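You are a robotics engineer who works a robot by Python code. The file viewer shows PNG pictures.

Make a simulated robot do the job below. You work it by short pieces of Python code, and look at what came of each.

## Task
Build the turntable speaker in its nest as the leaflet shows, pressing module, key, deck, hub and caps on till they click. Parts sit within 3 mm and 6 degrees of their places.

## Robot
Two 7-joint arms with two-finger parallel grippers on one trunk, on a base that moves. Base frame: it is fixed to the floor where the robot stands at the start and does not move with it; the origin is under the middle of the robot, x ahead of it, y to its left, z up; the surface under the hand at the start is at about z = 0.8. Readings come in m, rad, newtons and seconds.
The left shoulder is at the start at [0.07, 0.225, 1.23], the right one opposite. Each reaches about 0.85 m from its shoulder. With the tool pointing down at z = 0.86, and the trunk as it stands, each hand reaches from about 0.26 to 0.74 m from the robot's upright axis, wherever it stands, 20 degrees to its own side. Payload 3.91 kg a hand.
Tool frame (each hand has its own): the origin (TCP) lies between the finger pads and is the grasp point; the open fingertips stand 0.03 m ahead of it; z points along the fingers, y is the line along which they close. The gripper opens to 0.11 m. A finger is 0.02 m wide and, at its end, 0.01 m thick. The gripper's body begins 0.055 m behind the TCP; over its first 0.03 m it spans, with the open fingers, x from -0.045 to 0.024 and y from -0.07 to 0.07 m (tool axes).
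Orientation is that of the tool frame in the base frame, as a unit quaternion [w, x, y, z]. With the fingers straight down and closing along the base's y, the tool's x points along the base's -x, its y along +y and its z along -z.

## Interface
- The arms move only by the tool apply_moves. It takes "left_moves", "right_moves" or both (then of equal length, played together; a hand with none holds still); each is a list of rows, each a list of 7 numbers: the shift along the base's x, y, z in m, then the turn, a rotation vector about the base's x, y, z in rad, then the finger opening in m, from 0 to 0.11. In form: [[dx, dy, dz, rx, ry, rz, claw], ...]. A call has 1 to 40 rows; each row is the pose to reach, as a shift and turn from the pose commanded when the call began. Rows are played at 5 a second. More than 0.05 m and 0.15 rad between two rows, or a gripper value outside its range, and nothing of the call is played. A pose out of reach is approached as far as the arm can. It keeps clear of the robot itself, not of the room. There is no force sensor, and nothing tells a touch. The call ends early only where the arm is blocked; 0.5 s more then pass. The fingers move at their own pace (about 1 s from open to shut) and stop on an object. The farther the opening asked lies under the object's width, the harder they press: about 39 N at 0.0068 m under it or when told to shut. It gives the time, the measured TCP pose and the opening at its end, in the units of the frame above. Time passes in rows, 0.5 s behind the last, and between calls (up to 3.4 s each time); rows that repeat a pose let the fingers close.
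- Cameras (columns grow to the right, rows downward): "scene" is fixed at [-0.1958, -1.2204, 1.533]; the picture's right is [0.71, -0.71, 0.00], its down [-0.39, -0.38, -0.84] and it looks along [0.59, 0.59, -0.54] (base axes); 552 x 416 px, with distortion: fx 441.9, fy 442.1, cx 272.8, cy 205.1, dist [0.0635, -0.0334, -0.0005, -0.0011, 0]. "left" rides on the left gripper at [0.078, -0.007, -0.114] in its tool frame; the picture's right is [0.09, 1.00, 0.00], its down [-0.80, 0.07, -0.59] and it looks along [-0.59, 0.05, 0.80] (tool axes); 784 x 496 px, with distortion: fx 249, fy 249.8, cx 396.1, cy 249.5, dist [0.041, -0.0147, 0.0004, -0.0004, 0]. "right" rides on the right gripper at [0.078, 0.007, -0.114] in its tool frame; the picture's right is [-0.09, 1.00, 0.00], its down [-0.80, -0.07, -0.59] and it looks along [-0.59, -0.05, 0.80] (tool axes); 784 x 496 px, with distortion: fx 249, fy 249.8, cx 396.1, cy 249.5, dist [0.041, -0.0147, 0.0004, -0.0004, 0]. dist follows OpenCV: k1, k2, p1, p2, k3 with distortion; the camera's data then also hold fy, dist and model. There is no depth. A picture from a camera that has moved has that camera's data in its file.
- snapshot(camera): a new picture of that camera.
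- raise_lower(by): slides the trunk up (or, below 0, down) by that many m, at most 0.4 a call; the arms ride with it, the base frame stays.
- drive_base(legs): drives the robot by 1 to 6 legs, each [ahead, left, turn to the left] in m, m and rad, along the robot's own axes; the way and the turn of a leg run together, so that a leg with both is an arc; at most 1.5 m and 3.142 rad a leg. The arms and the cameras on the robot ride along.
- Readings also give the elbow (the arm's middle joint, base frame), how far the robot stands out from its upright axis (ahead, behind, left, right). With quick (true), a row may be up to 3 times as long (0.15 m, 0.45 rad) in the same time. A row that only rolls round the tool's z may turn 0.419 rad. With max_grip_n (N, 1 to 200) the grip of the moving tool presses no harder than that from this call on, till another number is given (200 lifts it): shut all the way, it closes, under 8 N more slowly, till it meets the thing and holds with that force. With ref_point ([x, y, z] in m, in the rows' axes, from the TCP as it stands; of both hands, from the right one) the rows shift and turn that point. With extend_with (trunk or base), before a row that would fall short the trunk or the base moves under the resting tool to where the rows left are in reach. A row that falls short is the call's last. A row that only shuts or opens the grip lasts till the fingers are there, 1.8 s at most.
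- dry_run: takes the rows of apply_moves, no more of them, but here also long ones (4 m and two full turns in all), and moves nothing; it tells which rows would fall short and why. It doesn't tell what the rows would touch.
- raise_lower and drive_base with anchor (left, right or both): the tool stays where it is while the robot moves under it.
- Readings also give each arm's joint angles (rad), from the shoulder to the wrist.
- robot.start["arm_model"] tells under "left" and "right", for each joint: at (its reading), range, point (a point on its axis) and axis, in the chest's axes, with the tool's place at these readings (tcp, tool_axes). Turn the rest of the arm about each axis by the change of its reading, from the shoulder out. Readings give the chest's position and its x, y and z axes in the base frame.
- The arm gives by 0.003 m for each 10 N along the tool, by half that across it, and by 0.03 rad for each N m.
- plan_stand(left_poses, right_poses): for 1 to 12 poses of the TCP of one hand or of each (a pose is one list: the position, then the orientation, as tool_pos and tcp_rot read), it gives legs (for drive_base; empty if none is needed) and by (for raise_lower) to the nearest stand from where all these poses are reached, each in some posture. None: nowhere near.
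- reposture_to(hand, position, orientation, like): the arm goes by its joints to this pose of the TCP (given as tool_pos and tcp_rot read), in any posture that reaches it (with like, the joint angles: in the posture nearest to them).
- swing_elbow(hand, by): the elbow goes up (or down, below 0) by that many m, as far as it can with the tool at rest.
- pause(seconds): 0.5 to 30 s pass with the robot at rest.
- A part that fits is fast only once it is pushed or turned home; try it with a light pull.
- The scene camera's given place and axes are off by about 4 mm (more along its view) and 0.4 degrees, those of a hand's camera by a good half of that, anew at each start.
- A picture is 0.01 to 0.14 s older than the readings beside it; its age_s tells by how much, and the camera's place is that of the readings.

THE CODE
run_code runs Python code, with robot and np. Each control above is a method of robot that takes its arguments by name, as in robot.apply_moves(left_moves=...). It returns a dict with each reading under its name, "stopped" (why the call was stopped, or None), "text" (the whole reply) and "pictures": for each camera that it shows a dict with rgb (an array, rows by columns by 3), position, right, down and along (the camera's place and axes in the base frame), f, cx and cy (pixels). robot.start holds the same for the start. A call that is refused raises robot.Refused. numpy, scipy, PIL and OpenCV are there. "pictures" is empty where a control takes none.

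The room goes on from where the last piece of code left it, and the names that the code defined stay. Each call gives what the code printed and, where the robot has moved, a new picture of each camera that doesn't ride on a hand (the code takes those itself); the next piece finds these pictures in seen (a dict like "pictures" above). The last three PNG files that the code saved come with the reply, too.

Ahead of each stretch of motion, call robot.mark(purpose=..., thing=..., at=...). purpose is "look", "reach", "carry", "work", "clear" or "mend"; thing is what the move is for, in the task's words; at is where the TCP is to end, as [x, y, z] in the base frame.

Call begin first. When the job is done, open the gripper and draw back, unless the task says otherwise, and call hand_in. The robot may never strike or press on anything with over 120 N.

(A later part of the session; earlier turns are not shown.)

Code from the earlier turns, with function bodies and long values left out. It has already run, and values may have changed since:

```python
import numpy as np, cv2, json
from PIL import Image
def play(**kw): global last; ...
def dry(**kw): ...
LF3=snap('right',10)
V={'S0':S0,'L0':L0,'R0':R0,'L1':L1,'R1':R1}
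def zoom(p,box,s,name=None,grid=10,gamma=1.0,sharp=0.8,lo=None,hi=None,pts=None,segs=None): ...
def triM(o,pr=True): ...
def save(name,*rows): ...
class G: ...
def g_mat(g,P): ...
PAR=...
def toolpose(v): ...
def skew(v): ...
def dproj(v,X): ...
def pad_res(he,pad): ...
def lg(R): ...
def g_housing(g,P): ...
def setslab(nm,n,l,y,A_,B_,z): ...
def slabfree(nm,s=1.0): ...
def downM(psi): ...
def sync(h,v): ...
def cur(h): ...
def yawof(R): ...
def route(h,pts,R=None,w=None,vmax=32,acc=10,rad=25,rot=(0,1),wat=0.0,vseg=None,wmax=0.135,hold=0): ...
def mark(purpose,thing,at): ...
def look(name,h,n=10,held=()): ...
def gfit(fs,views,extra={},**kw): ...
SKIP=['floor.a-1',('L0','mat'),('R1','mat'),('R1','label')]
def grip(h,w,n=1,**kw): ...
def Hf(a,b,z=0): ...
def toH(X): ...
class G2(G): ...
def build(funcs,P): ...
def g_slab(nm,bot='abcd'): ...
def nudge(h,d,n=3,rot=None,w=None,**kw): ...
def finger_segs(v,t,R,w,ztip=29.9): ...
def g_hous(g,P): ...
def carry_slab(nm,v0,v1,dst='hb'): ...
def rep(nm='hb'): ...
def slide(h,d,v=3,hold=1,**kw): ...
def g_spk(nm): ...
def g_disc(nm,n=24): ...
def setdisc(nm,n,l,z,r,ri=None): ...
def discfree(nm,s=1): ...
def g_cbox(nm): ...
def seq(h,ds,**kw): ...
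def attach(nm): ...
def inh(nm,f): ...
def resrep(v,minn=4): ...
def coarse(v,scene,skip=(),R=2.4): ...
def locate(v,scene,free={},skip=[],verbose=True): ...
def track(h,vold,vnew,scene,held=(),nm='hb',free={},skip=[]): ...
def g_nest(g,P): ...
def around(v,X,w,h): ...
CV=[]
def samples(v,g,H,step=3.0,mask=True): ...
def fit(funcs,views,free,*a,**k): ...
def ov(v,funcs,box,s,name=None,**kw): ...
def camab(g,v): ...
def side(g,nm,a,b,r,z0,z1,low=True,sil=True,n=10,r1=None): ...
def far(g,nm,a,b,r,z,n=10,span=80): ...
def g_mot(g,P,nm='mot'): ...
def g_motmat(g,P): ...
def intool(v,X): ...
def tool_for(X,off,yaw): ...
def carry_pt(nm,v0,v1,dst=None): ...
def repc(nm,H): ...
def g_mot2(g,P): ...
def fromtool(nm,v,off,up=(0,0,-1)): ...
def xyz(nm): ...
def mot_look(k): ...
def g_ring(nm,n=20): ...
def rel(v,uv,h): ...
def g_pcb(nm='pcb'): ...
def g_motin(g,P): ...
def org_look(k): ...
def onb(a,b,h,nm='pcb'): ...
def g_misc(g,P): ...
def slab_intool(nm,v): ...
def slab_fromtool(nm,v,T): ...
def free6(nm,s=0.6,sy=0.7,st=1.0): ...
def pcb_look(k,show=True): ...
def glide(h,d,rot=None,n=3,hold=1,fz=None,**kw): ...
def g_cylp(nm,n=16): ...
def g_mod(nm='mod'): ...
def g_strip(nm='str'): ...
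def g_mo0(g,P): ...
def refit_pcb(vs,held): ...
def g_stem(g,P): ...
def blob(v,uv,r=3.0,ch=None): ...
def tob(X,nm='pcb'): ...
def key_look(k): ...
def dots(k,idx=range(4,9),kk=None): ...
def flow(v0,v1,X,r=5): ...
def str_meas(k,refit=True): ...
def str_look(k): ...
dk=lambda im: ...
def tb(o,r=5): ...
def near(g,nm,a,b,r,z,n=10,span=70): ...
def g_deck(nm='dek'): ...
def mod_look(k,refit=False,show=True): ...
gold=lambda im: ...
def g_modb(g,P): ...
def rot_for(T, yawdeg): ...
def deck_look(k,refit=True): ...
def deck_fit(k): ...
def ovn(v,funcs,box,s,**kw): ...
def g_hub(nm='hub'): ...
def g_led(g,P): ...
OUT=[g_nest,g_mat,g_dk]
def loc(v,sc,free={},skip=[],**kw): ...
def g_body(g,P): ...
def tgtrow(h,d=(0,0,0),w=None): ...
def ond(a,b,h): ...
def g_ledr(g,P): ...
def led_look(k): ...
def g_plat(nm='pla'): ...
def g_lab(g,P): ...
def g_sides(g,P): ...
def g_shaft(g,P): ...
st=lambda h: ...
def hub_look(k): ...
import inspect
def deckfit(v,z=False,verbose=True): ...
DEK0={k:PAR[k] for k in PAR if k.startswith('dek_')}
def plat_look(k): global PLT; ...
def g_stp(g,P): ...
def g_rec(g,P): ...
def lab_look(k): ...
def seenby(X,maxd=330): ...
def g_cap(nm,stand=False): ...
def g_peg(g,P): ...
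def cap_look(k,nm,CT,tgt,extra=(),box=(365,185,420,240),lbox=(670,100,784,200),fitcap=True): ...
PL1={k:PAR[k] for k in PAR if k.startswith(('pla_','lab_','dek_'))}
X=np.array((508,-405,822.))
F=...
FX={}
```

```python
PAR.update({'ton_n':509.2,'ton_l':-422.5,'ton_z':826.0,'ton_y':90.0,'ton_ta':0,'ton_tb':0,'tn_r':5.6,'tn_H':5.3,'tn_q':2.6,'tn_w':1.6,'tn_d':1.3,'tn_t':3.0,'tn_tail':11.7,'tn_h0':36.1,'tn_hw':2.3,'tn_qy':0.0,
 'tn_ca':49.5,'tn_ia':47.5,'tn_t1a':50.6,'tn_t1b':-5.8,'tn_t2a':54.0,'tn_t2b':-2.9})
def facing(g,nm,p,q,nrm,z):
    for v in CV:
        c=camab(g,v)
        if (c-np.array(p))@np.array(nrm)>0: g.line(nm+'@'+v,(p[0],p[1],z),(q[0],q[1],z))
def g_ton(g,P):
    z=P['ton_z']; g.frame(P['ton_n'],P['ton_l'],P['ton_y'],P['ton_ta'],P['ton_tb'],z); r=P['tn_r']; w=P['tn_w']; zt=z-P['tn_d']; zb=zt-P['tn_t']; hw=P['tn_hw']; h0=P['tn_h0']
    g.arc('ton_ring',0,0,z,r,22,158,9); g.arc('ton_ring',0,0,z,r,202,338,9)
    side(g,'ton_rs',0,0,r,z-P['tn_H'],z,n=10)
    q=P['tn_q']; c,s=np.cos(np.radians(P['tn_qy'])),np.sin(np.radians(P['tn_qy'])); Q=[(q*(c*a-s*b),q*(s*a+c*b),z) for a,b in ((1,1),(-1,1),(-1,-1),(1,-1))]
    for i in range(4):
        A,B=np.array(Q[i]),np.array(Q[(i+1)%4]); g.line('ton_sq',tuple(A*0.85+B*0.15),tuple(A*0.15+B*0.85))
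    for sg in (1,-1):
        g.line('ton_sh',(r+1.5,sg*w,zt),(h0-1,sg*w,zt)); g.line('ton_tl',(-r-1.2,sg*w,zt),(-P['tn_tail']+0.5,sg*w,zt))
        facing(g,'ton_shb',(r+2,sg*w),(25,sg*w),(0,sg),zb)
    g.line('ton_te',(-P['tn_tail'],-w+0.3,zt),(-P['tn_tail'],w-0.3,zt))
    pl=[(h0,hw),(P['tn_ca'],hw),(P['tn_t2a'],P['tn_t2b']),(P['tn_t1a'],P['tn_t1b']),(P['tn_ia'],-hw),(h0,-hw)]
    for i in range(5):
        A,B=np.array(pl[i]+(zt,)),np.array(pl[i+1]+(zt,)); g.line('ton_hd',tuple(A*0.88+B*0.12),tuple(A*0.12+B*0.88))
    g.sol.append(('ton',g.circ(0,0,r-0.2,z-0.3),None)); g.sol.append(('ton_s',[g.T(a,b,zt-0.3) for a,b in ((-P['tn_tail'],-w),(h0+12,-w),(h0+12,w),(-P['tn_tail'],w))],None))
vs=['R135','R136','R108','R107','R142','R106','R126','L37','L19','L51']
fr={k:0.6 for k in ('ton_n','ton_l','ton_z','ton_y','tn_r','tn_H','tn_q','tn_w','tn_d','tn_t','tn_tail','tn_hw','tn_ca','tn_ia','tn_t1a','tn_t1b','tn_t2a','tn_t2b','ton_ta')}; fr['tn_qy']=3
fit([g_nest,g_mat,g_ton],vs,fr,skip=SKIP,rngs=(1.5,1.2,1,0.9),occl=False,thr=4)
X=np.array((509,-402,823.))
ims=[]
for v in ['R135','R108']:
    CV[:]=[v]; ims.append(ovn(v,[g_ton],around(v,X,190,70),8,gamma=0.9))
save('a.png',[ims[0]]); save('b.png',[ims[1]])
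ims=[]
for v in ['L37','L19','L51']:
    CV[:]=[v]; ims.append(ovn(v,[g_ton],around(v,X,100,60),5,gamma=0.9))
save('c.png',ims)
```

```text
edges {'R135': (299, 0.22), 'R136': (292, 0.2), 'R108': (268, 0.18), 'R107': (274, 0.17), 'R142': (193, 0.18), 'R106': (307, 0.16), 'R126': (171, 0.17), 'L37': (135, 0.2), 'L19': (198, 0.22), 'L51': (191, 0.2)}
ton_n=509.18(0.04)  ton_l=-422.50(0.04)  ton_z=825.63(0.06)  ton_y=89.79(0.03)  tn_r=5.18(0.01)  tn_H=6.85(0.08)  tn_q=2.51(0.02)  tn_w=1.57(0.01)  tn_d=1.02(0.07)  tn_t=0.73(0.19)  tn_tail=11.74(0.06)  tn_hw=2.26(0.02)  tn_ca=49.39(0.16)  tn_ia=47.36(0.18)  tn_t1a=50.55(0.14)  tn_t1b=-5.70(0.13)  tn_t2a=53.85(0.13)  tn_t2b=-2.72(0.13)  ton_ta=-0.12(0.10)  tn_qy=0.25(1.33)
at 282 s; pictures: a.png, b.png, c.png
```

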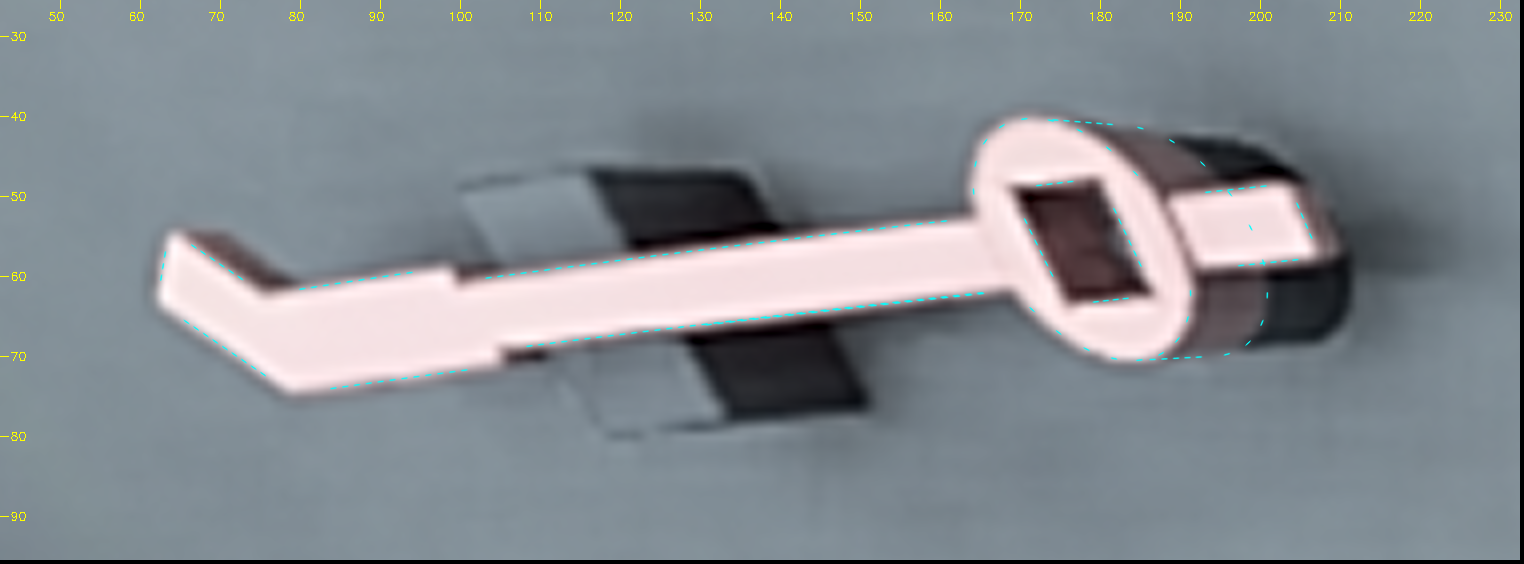

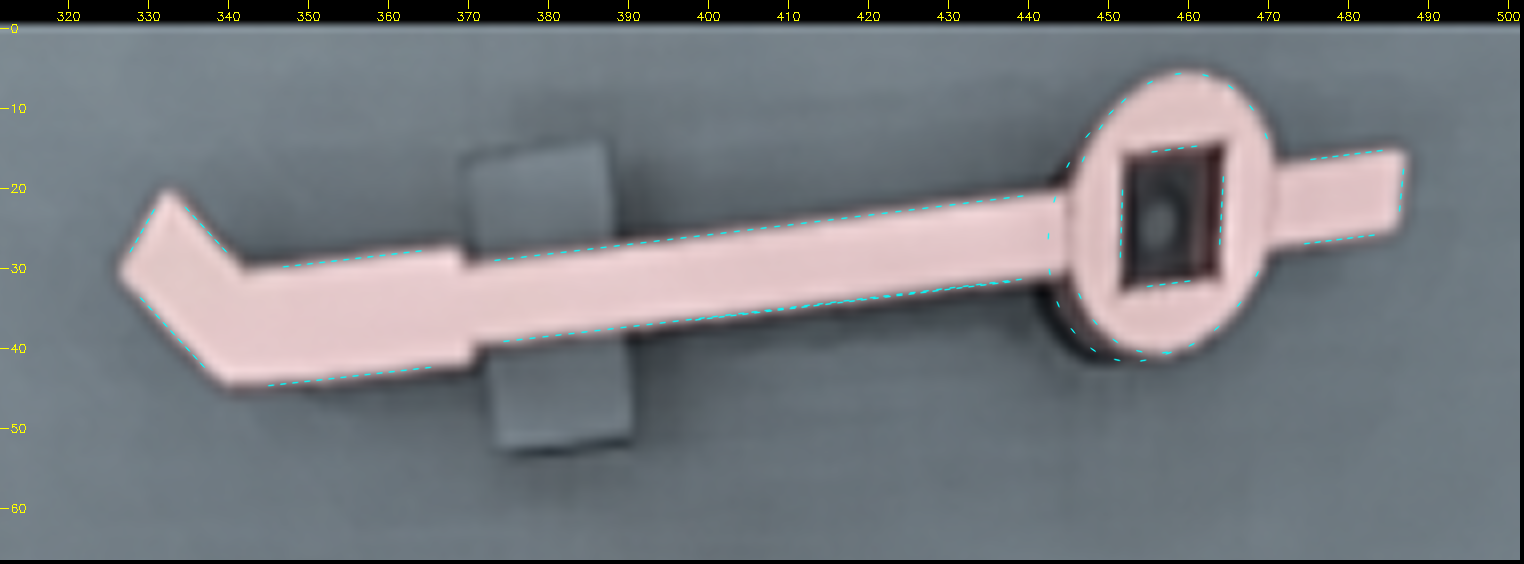

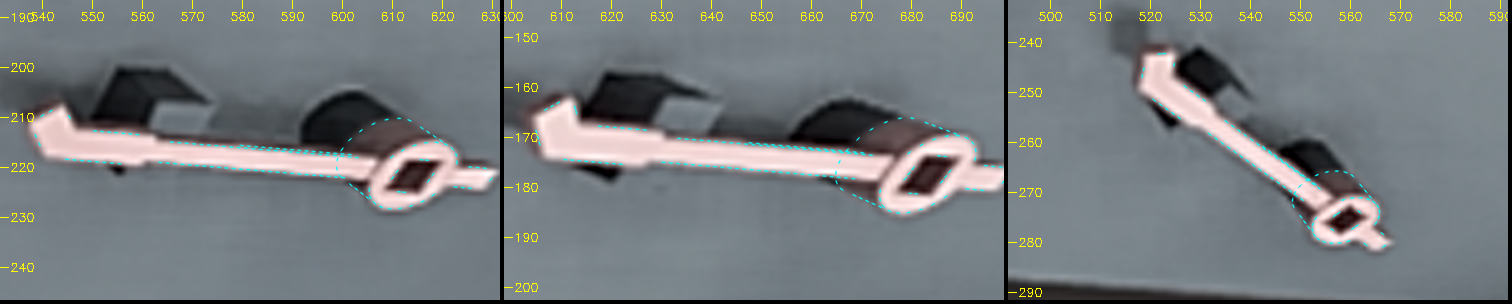

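```python
DEKNOW={k:PAR[k] for k in PAR if k.startswith(('dek_','pla_','lab_'))}
print({k:round(float(v),2) for k,v in PAR.items() if k.startswith('dk_')})
X=ond(-28.53,-30.27,11)
vs=['L129','R126','R135','R142']
save('a.png',[zoom(V[v],around(v,X,50,44),15,gamma=0.9,grid=5) for v in vs[:2]])
save('b.png',[zoom(V[v],around(v,X,50,44),15,gamma=0.9,grid=5) for v in vs[2:]])
print([s for s in seenby(X,260) if int(s[0][1:])>100])
```

```text
{'dk_A': 55.58, 'dk_B': 42.27, 'dk_r': 12.88, 'dk_f': -0.02, 'dk_ka': -38.76, 'dk_kb': 25.9, 'dk_kr': 5.03, 'dk_sa': -38.72, 'dk_sb': -10.73, 'dk_sp': 7.72, 'dk_sr': 3.4, 'dk_ba': 16.82, 'dk_bb': 3.87, 'dk_bh': 2.75, 'dk_cr': 2.8, 'dk_br': 10.53, 'dk_pa': -28.53, 'dk_pb': -30.27, 'dk_pr': 5.52, 'dk_ph': 7.18}
[('L101', 169, 436, 257, 50, 19), ('R101', 227, 145, 219, 38, -68), ('L102', 168, 436, 260, 50, 19), ('R102', 226, 146, 218, 38, -68), ('L103', 167, 436, 260, 50, 19), ('R103', 227, 146, 218, 38, -68), ('L104', 167, 436, 261, 50, 19), ('R104', 226, 146, 217, 38, -68), ('L105', 169, 436, 259, 50, 19), ('R105', 227, 146, 218, 38, -68), ('L106', 166, 438, 260, 49, 19), ('R106', 227, 146, 218, 38, -68), ('R107', 149, 214, 238, 42, -57), ('R108', 149, 211, 235, 42, -58), ('R109', 149, 209, 234, 42, -57), ('L115', 194, 432, 263, 49, 17), ('L116', 192, 434, 265, 49, 18), ('R123', 192, 443, 258, 50, 12), ('R124', 190, 441, 261, 49, 11), ('R125', 187, 443, 265, 48, 11), ('R126', 185, 444, 267, 48, 11), ('R131', 192, 442, 255, 50, 11), ('R132', 190, 444, 260, 49, 12), ('R133', 187, 443, 262, 49, 11), ('R134', 188, 443, 261, 49, 11), ('R137', 196, 443, 254, 50, 12), ('R138', 192, 443, 257, 50, 11), ('R139', 190, 443, 260, 49, 11), ('R140', 189, 444, 260, 49, 11), ('R141', 190, 443, 259, 50, 11), ('R142', 190, 443, 260, 49, 11)]
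at 282 s; pictures: a.png, b.png
```

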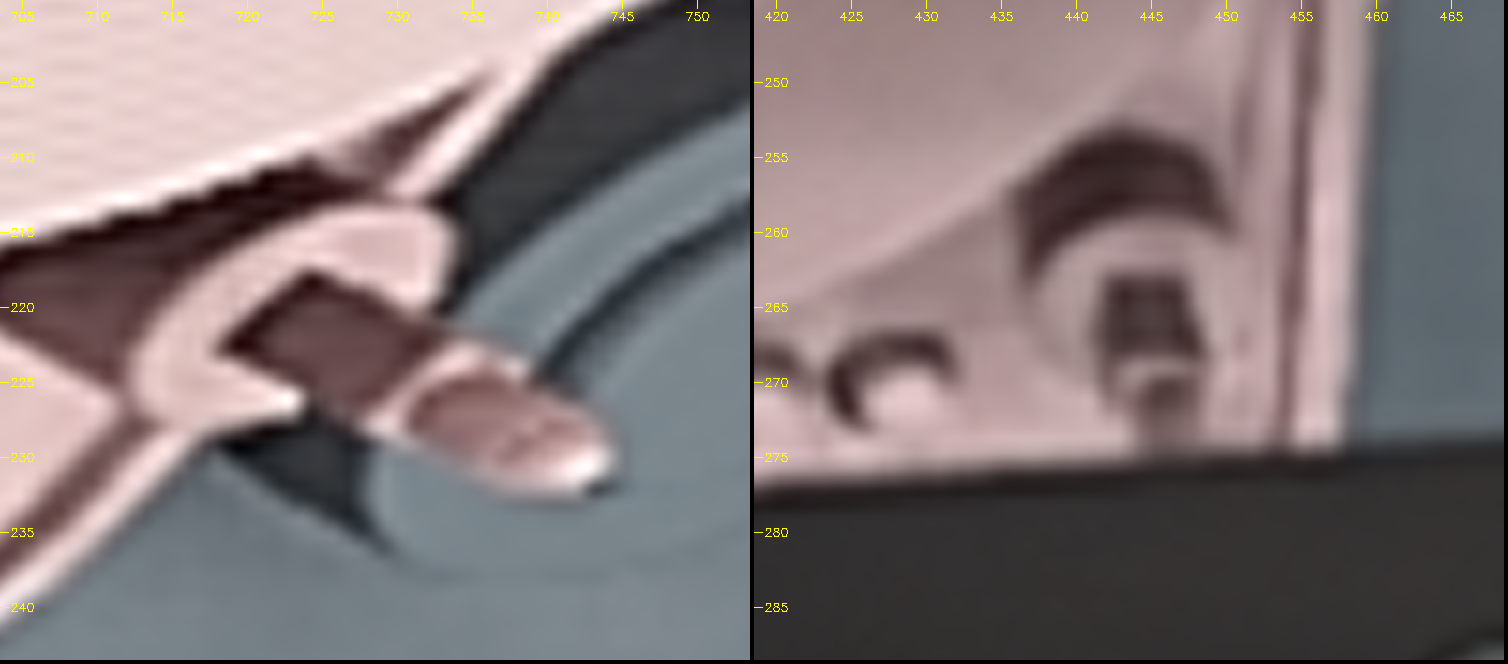

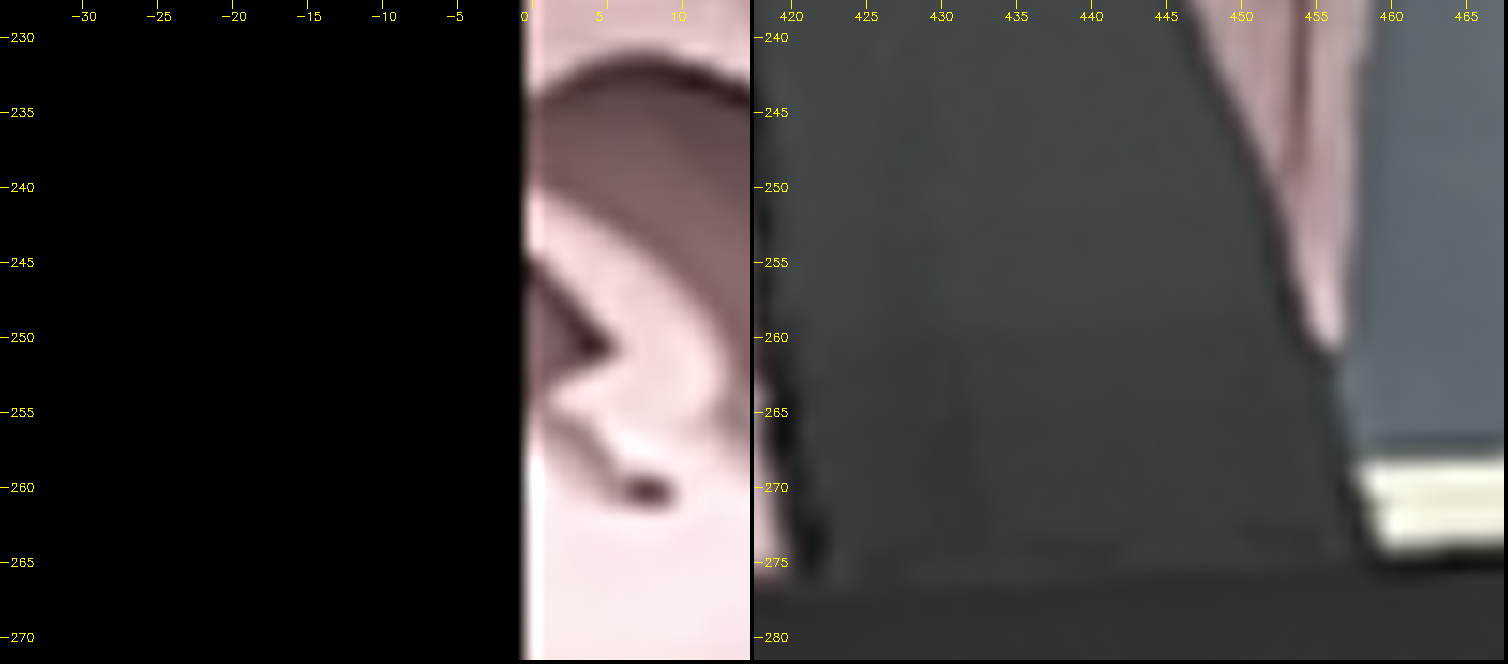

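```python
vs=['R107','R108','R106','L106']
X=ond(-28.53,-30.27,11)
save('a.png',[zoom(V[v],around(v,X,50,44),15,gamma=0.9,grid=5) for v in vs[:2]])
save('b.png',[zoom(V[v],around(v,X,50,44),15,gamma=0.9,grid=5) for v in vs[2:]])
# deck on its stand, earlier views
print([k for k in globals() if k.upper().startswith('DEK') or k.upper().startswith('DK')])
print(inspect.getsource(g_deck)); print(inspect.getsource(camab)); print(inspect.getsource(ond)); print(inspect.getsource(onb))
```

```text
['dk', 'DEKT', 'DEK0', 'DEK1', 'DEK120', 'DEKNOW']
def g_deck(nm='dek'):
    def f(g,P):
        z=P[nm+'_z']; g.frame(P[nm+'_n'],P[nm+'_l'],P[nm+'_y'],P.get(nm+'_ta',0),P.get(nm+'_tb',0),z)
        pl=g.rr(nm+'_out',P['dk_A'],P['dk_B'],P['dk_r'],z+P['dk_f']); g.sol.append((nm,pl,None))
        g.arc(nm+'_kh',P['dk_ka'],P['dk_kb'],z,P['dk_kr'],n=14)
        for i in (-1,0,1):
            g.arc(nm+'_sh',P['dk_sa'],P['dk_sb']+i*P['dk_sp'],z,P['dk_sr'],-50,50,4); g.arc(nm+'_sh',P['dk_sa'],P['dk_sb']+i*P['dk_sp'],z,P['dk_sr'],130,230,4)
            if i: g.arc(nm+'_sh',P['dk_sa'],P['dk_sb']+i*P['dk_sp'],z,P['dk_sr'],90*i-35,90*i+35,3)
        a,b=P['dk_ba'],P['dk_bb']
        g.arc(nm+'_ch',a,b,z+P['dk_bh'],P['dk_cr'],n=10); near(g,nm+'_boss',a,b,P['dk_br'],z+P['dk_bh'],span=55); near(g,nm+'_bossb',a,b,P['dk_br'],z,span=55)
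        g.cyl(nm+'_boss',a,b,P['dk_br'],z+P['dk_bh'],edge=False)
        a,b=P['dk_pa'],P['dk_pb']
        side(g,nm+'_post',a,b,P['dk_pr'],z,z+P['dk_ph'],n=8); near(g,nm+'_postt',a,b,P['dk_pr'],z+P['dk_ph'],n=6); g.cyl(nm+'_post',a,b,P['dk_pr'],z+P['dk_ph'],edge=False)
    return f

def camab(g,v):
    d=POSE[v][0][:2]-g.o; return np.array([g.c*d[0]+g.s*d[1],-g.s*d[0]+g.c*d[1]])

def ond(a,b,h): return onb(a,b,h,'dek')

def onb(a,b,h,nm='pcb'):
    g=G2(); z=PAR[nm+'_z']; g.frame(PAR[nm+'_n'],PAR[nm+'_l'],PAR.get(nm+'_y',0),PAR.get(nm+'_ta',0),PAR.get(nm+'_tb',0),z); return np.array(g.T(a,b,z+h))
at 282 s; pictures: a.png, b.png
```

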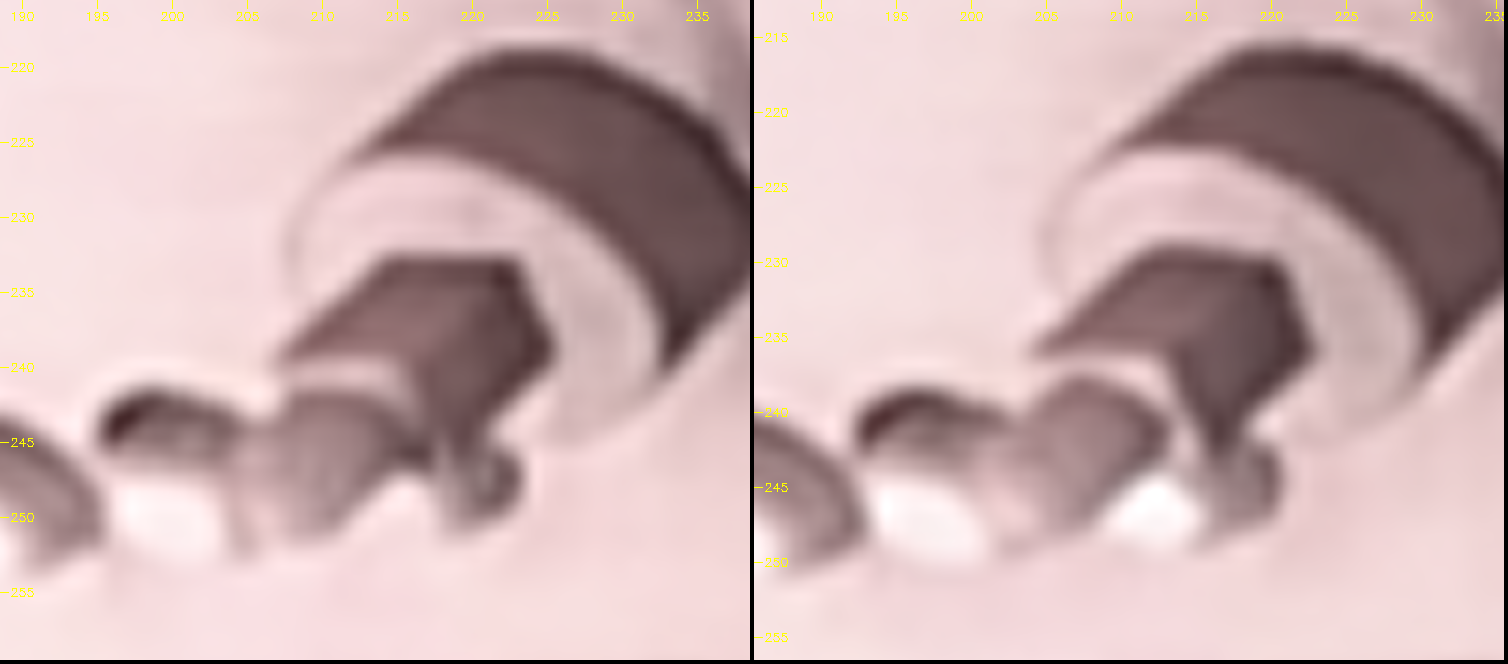

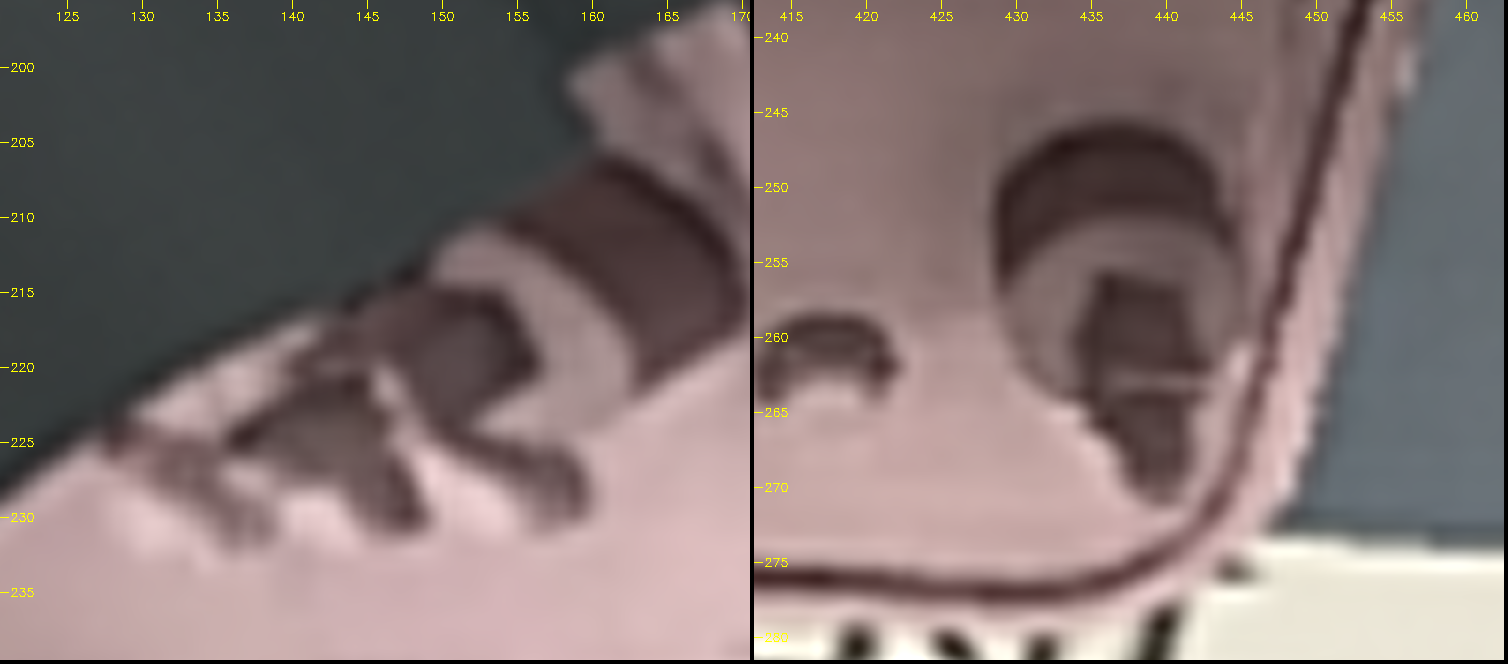

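```python
PAR.update({'po_q':2.15,'po_y':-5.0,'po_h':13.5,'po_r':1.8,'po_h2':17.3,'po_h3':19.0,'po_rt':1.0})
def g_post(g,P):
    c=ond(P['dk_pa'],P['dk_pb'],0) if False else None
    y=np.radians(P['dek_y']); a,b=P['dk_pa'],P['dk_pb']; z=P['dek_z']
    g.frame(P['dek_n']+np.cos(y)*a-np.sin(y)*b,P['dek_l']+np.sin(y)*a+np.cos(y)*b,P['dek_y']+P['po_y']); q=P['po_q']; z0=z+P['dk_ph']; z1=z+P['po_h']
    C=[(q,q),(-q,q),(-q,-q),(q,-q)]; N=[(0,1),(-1,0),(0,-1),(1,0)]
    for v in CV:
        cc=camab(g,v); vis=[(cc-np.array(C[i]))@np.array(N[i])>0 for i in range(4)]
        for i in range(4):
            A,B=np.array(C[i]),np.array(C[(i+1)%4]); A2,B2=A*0.85+B*0.15,A*0.15+B*0.85
            if vis[i] and abs((cc-A)@np.array(N[i]))/np.linalg.norm(cc)>0.3:
                g.line('po_b@'+v,(*A2,z0),(*B2,z0)); g.line('po_t@'+v,(*A2,z1),(*B2,z1))
            if vis[i]!=vis[i-1]: g.line('po_v@'+v,(*A,z0+0.7),(*A,z1-0.7))
    side(g,'po_pin',0,0,P['po_r'],z1+1.5,z+P['po_h2'],low=False); far(g,'po_tip',0,0,P['po_rt'],z+P['po_h3'],n=3,span=30)
    far(g,'po_base',0,0,P['dk_pr'],z0,n=6,span=0.01) if False else None
def deckonly(vs,name):
    fit(OUT,vs,{'dek_n':1.5,'dek_l':1.5,'dek_y':1},skip=SKIP,rngs=(2,1.3,1,0.9))
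PAR.update(DEK0)
vsA=['R107','R108','R109','L106']
deckonly(vsA,'A')
fit([OUT[2],g_post],vsA,{'dk_pa':0.5,'dk_pb':0.5,'dk_ph':0.5,'dk_pr':0.3,'po_q':0.5,'po_y':8,'po_h':1.5},pose_free=[],skip=SKIP+['po_pin','po_tip'],only=['po_','dek_post'],rngs=(2,1.5,1.2,1),occl=False,step=1.5)
X=ond(-28.53,-30.27,11); ims=[]
for v in ['R107','R108','L106']:
    CV[:]=[v]; ims.append(ovn(v,[OUT[2],g_post],around(v,X,44,44),12,gamma=0.9,grid=5))
save('a.png',ims)
POA={k:PAR[k] for k in PAR if k.startswith(('po_','dk_p'))}
vsB=['L129','L135','R125','R126','R127','R134']
deckonly(vsB,'B')
fit([OUT[2],g_post],vsB,{'dk_pa':0.5,'dk_pb':0.5,'dk_ph':0.3,'po_q':0.5,'po_y':8,'po_h':1.5,'po_r':0.5,'po_h3':1.5},pose_free=[],skip=SKIP+[(v,'po_tip') for v in vsB[2:]]+[(v,'po_pin') for v in vsB[2:]],only=['po_','dek_post'],rngs=(2,1.5,1.2,1),occl=False,step=1.5)
X=ond(-28.53,-30.27,11); ims=[]
for v in ['L129','L135','R126']:
    CV[:]=[v]; ims.append(ovn(v,[OUT[2],g_post],around(v,X,44,44),12,gamma=0.9,grid=5))
save('b.png',ims)
```

```text
edges {'R107': (324, 0.32), 'R108': (314, 0.33), 'R109': (316, 0.34), 'L106': (353, 0.31)}
dek_n=469.25(0.04)  dek_l=-272.24(0.04)  dek_y=-0.05(0.04)
edges {'R107': (43, 0.16), 'R108': (43, 0.12), 'R109': (43, 0.15), 'L106': (28, 0.22)}
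dk_pa=-28.57(0.04)  dk_pb=-30.34(0.05)  dk_ph=7.11(0.07)  dk_pr=5.54(0.03)  po_q=1.97(0.03)  po_y=-7.48(4.70)  po_h=13.31(0.10)
edges {'L129': (368, 0.21), 'L135': (357, 0.21), 'R125': (185, 0.31), 'R126': (179, 0.27), 'R127': (193, 0.29), 'R134': (182, 0.24)}
dek_n=469.45(0.04)  dek_l=-272.54(0.04)  dek_y=-0.24(0.04)
edges {'L129': (41, 0.18), 'L135': (40, 0.24), 'R125': (22, 0.21), 'R126': (22, 0.24), 'R127': (21, 0.35), 'R134': (16, 0.4)}
dk_pa=-28.60(0.04)  dk_pb=-30.31(0.05)  dk_ph=7.15(0.07)  po_q=1.96(0.07)  po_y=-9.20(2.87)  po_h=13.43(0.13)  po_r=1.73(0.11)  po_h3=19.28(0.10)
at 282 s; pictures: a.png, b.png
```

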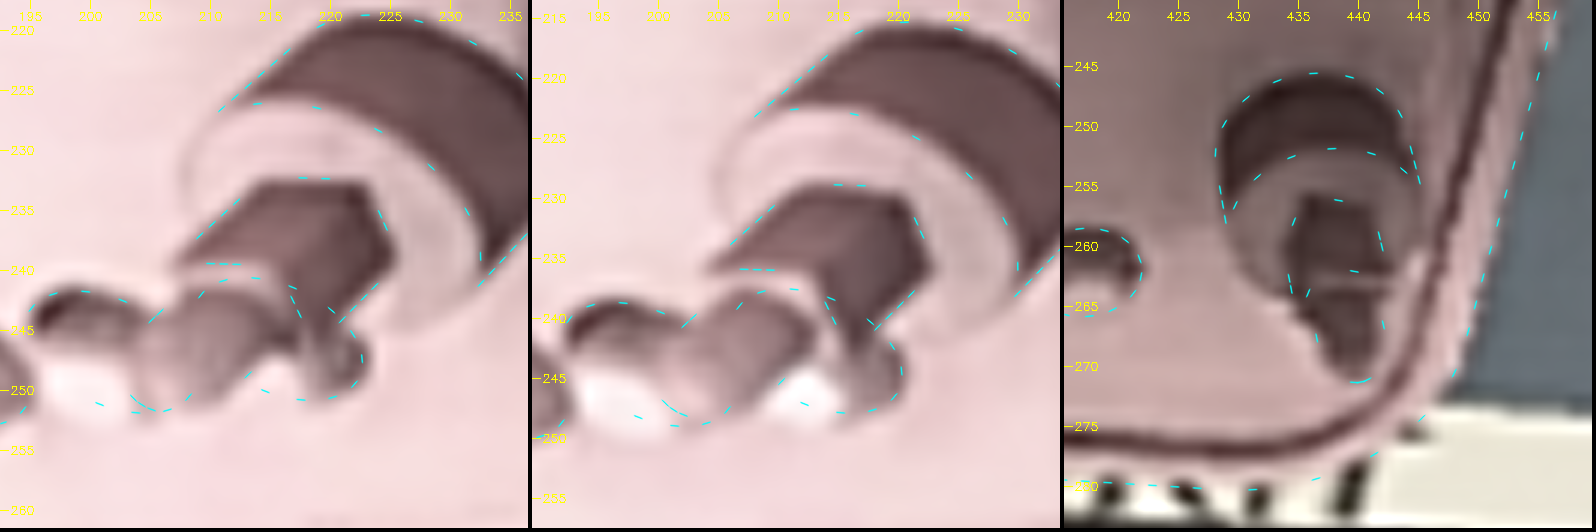

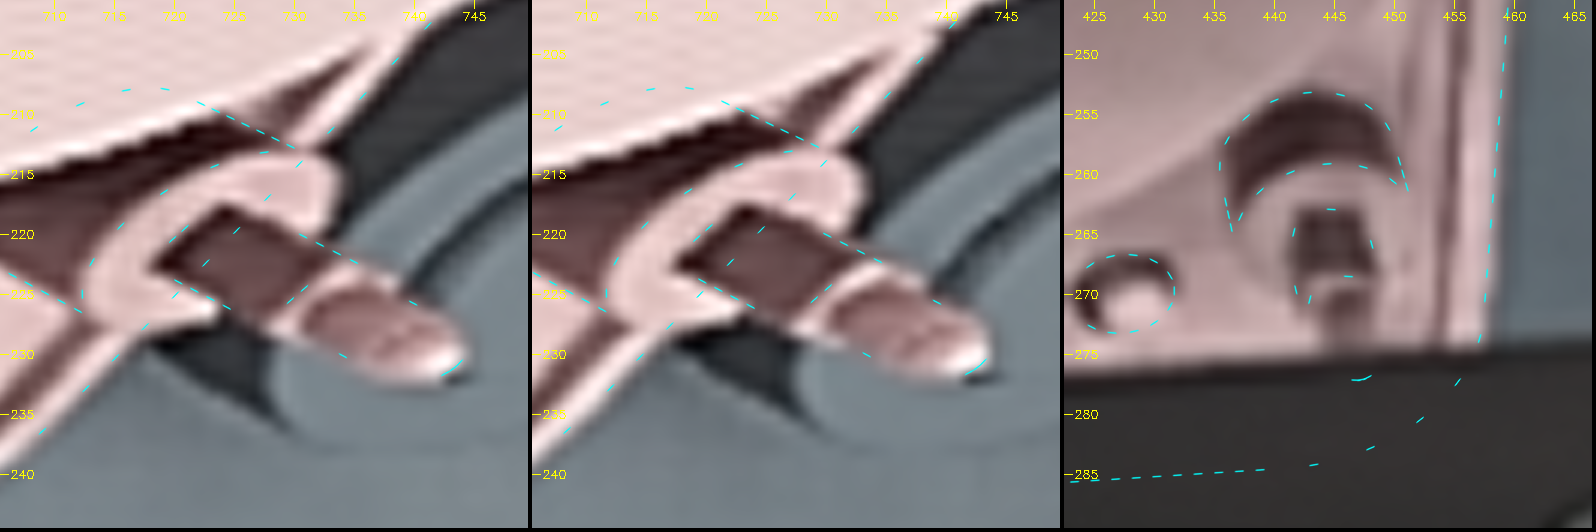

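```python
import os
print(os.listdir('pics')[:10],len(os.listdir('pics')))
save('a.png',[zoom(V[v],(0,0,784,496),1.0,grid=100) for v in ('R0','R1')])
save('b.png',[zoom(V[v],(0,0,784,496),1.0,grid=100) for v in ('L1','R2')])
```

```text
['1644_right.json', '294_right.json', '2219_left.json', '2566_left.png', '813_left.json', '1658_left.png', '986_left.png', '1919_left.json', '753_left.json', '321_left.json'] 5126
at 282 s; pictures: a.png, b.png
```

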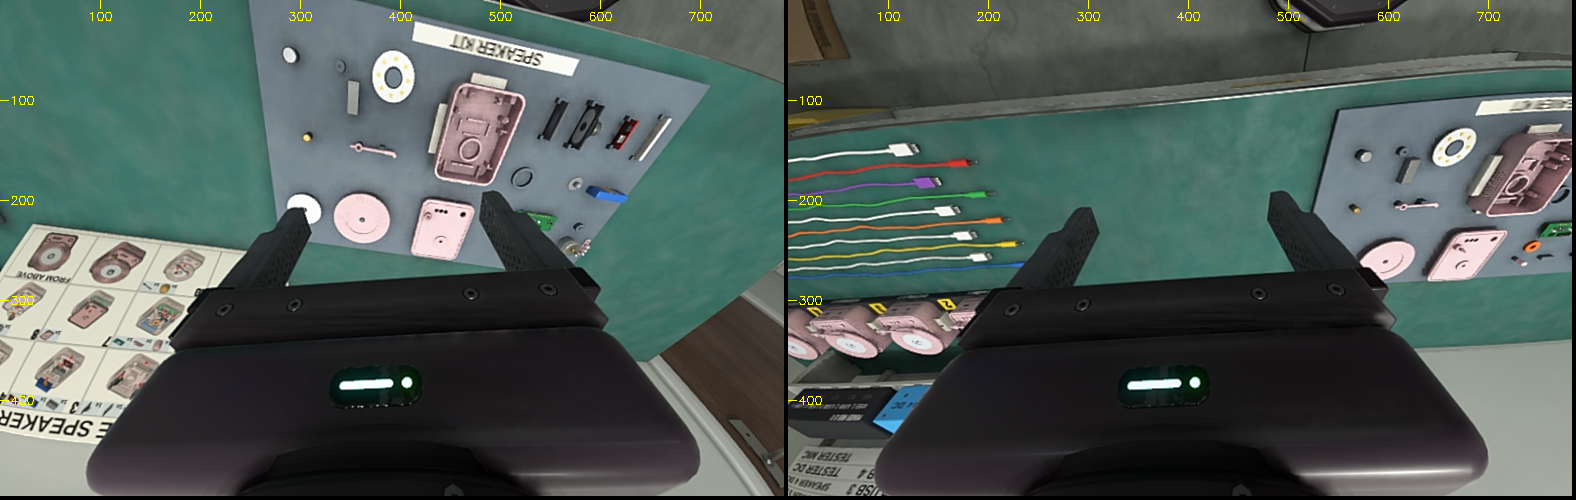

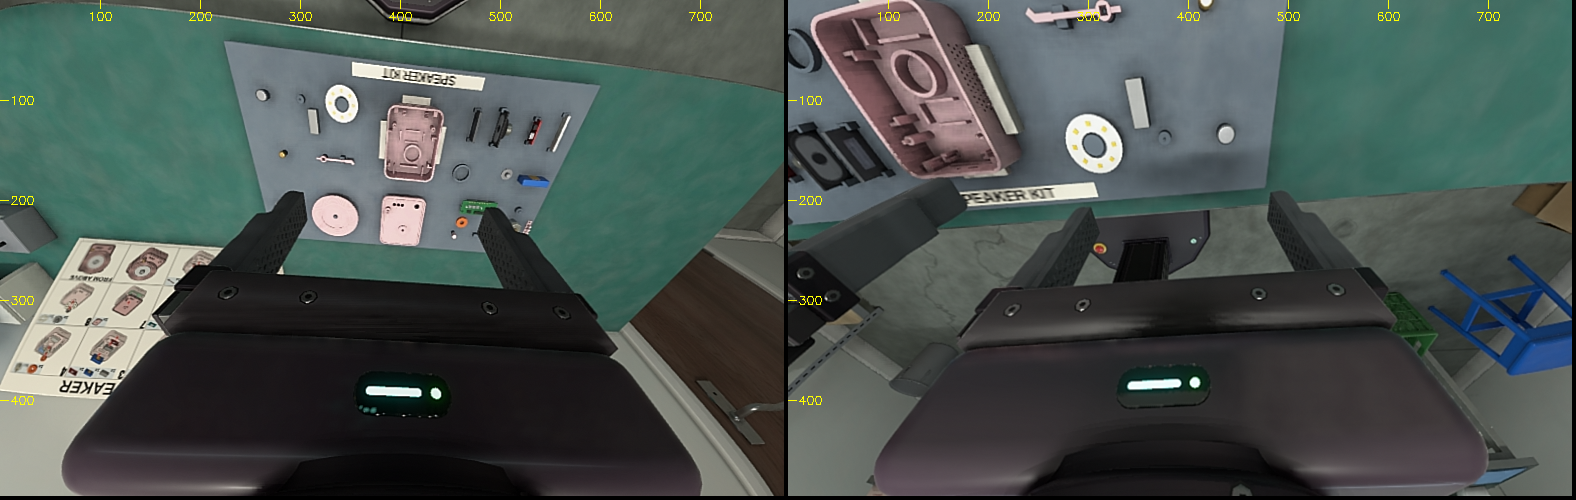

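```python
ids={id(v) for v in V.values()}
c=[]
for k,v in list(globals().items()):
    if isinstance(v,dict) and ('f32' in v or 'rgb' in v) and id(v) not in ids: c.append(k); print(k,np.round(v['position'],3),np.round(v['along'],2))
    elif isinstance(v,dict) and k!='V' and any(isinstance(x,dict) and ('f32' in x or 'rgb' in x) for x in v.values()): print('dict',k,list(v.keys())[:20])
import json,glob
seenp={}
for i in range(1,400):
    for cam in ('left','right'):
        f='pics/%d_%s.json'%(i,cam)
        if os.path.exists(f):
            j=json.load(open(f)); key=(cam,tuple(np.round(j['position'],2)))
            seenp.setdefault(key,[]).append(i)
for k,v in seenp.items(): print(k,v[0],v[-1],len(v))
```

```text
dict seen ['scene']
dict P ['scene', 'left', 'right']
LF1 [ 0.465 -0.907  1.054] [ 0.95 -0.29  0.11]
LF2 [ 0.425 -0.896  0.981] [ 0.95 -0.3   0.11]
LF3 [ 0.381 -0.885  0.91 ] [ 0.95 -0.3   0.11]
('right', (np.float64(0.34), np.float64(-0.58), np.float64(1.07))) 100 107 8
('left', (np.float64(0.42), np.float64(-0.38), np.float64(1.01))) 109 155 38
('right', (np.float64(0.34), np.float64(-0.58), np.float64(1.0))) 117 364 88
('left', (np.float64(0.49), np.float64(-0.15), np.float64(0.98))) 188 197 10
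('left', (np.float64(0.49), np.float64(-0.15), np.float64(0.96))) 200 221 20
('left', (np.float64(0.35), np.float64(-0.29), np.float64(1.0))) 224 233 10
('left', (np.float64(0.35), np.float64(-0.3), np.float64(0.99))) 246 332 60
('left', (np.float64(0.35), np.float64(-0.3), np.float64(1.01))) 345 354 10
('left', (np.float64(0.46), np.float64(-0.29), np.float64(0.99))) 367 376 10
('left', (np.float64(0.45), np.float64(-0.29), np.float64(0.98))) 379 399 18
at 282 s; pictures: none, as the robot has not moved
```

```python
save('a.png',[zoom(LF3,(0,0,784,496),1.8,grid=50)])
```

```text
at 282 s; pictures: a.png
```

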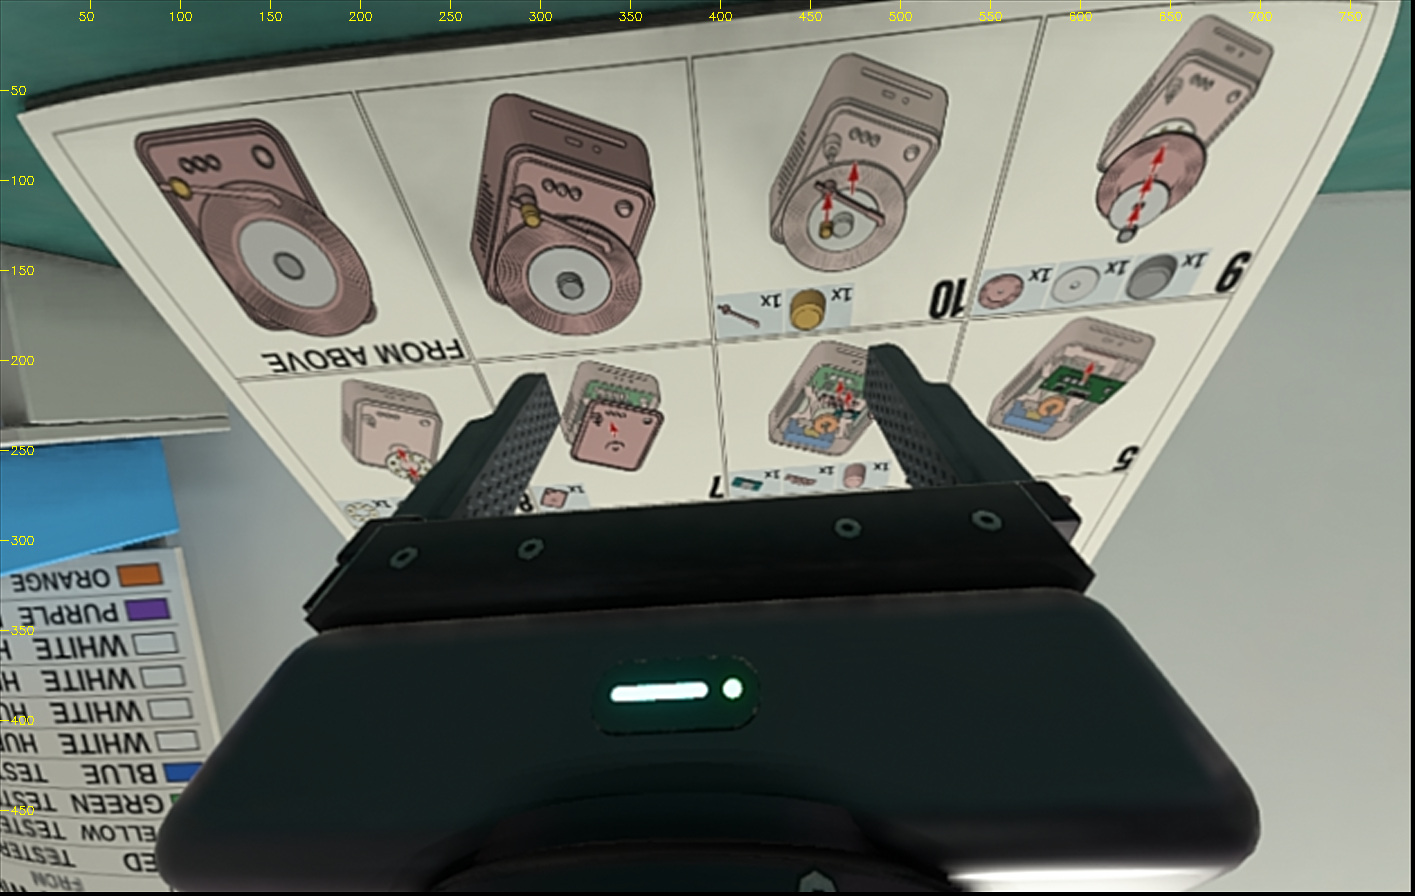

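```python
K=np.array([[249,0,396.1],[0,249.8,249.5],[0,0,1]]); D=np.array([0.041,-0.0147,0.0004,-0.0004,0])
def und(p): return cv2.undistortPointsIter(np.array(p,np.float64).reshape(-1,1,2),K,D,None,None,(3,100,1e-10)).reshape(-1,2)
def dis(x): 
    x=np.array(x,np.float64).reshape(-1,2); return cv2.projectPoints(np.c_[x,np.ones(len(x))],np.zeros(3),np.zeros(3),K,D)[0].reshape(-1,2)
src=und([(261,201),(133,211),(30,74),(197,51)])
dst=np.array([(0,0),(900,0),(900,1000),(0,1000)],float)
Hh=cv2.getPerspectiveTransform(dst.astype(np.float32),src.astype(np.float32))
def rectp(Hh,Wd,Ht,img):
    xx,yy=np.meshgrid(np.arange(Wd),np.arange(Ht)); q=np.stack([xx,yy,np.ones_like(xx)],-1).reshape(-1,3)@Hh.T; q=q[:,:2]/q[:,2:]
    r2=(q**2).sum(1); k=1+D[0]*r2+D[1]*r2**2; x,y=q[:,0],q[:,1]
    xd=x*k+2*D[2]*x*y+D[3]*(r2+2*x*x); yd=y*k+D[2]*(r2+2*y*y)+2*D[3]*x*y
    mx=(249*xd+396.1).reshape(Ht,Wd).astype(np.float32); my=(249.8*yd+249.5).reshape(Ht,Wd).astype(np.float32)
    s=img+0.8*(img-cv2.GaussianBlur(img,(0,0),1.0))
    return np.clip((cv2.remap(s,mx,my,cv2.INTER_LANCZOS4)/190)**0.8*255,0,255).astype(np.uint8)
im=rectp(Hh,900,1000,LF3['f32']); im2=im.copy()
for t in range(0,1000,50):
    cv2.putText(im2,str(t),(2,t+4),0,0.4,(0,0,255),1); cv2.putText(im2,str(t),(t-10,12),0,0.4,(0,0,255),1)
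Image.fromarray(im2).save('a.png')
```

```text
code241:14: RuntimeWarning: invalid value encountered in power
  return np.clip((cv2.remap(s,mx,my,cv2.INTER_LANCZOS4)/190)**0.8*255,0,255).astype(np.uint8)
code241:14: RuntimeWarning: invalid value encountered in cast
  return np.clip((cv2.remap(s,mx,my,cv2.INTER_LANCZOS4)/190)**0.8*255,0,255).astype(np.uint8)
at 282 s; pictures: a.png
```

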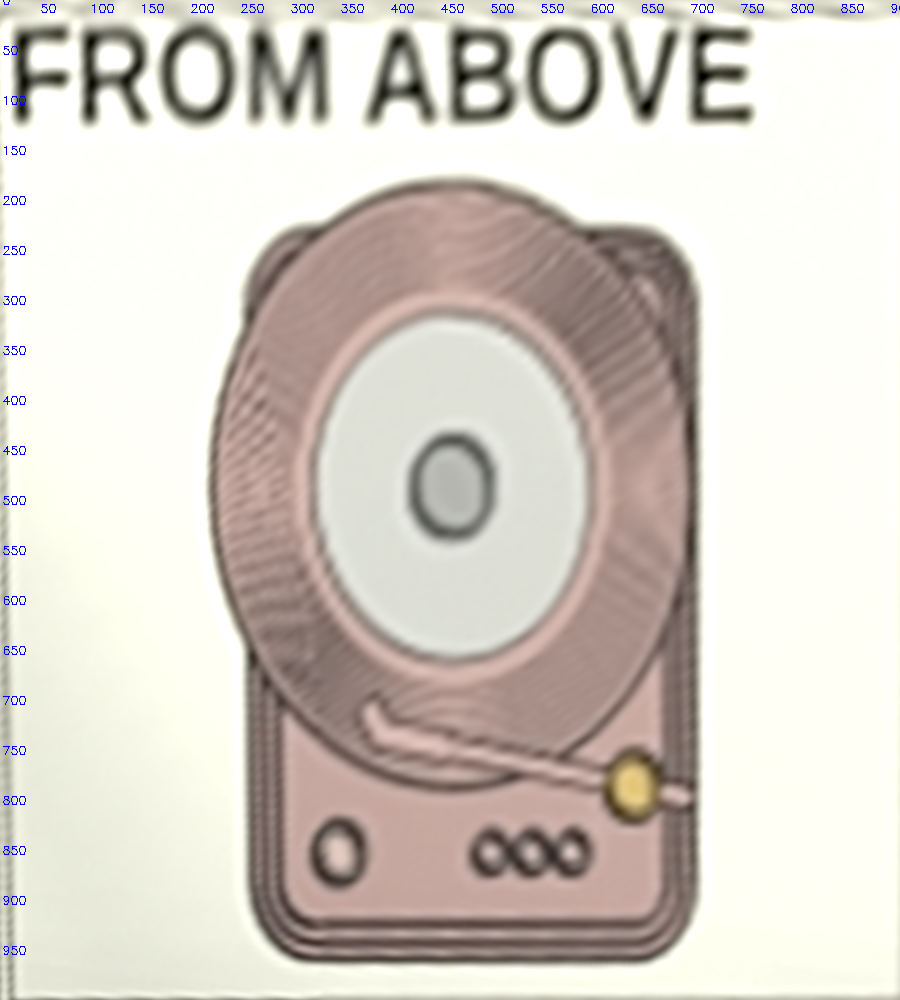

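```python
PAR.update(DEKNOW); PAR['po_y']=-10.0; PAR['tn_t']=2.8
TON0={k:PAR[k] for k in PAR if k.startswith('ton_')}
TNT=np.array([0,0.1,28.1]); yaw=PAR['ton_y']+180
T=tool_for(xyz('ton'),TNT,yaw); print(T,yaw)
p0=cur('right')[0]
rows=route('right',[(p0[0],p0[1],908),(497,-340,906),(T[0],T[1],885),T+[0,0,0.8]],yaw,rad=[10,25,14],vseg=[12,30,30,10],w=25,rot=(0.1,0.85),hold=1)
print(len(rows))
dry(right=rows)
```

```text
[ 509.0817197  -422.49811091  853.73372506] 269.79121611681165
18
every row is in reach
at 282 s; pictures: scene
```

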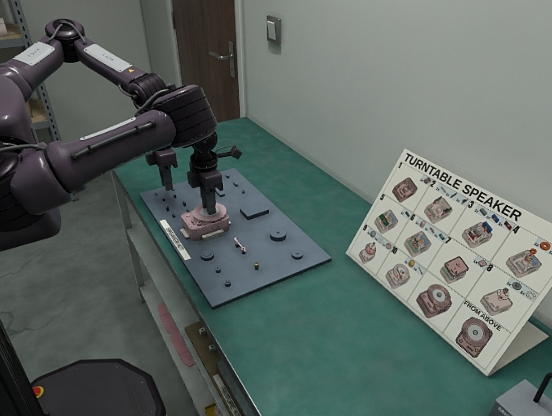

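```python
mark('reach','tonearm',T)
play(right=rows)
look('R143','right'); loc('R143',OUT+[g_plat(),g_lab],skip=['pla_rec','pla_hole','lab_i'])
print('by map',intool('R143',xyz('ton')))
CV[:]=['R143']
fit([g_ton],['R143'],{'ton_n':1,'ton_l':1,'ton_z':0.5,'ton_y':1},pose_free=[],rngs=(1.5,1.2,1),skip=['ton_shb'],thr=3)
print(intool('R143',xyz('ton')))
save('a.png',[ovn('R143',[g_ton],(340,110,450,250),7,gamma=0.8)])
save('b.png',[ov('R143',OUT+[g_plat()],(0,0,784,496),1.6,grid=50)])
```

```text
right t=286.1 M pos [ 0.5082 -0.4231  0.8557] err mm [-0.9 -0.6  1.2] rot err mrad [-5.3 -3.5 -4.5] w 0.0248 q [1.902, 0.476, -2.208, 1.646, -1.072, 0.248, -1.988] stopped: None
edges {'R143': (90, 0.23)}
  R143 tool [ 508.18 -423.3   854.6 ] vs reading [-0.44 -0.09 -0.45] [-0.7  1.1  0.1] sd [0.21 0.17 0.09]
by map [ 0.98  0.91 28.96]
edges {'R143': (83, 0.14)}
ton_n=509.29(0.05)  ton_l=-422.36(0.13)  ton_z=825.39(0.29)  ton_y=89.77(0.10)
[ 1.13  1.01 29.2 ]
at 286 s; pictures: scene, a.png, b.png
```

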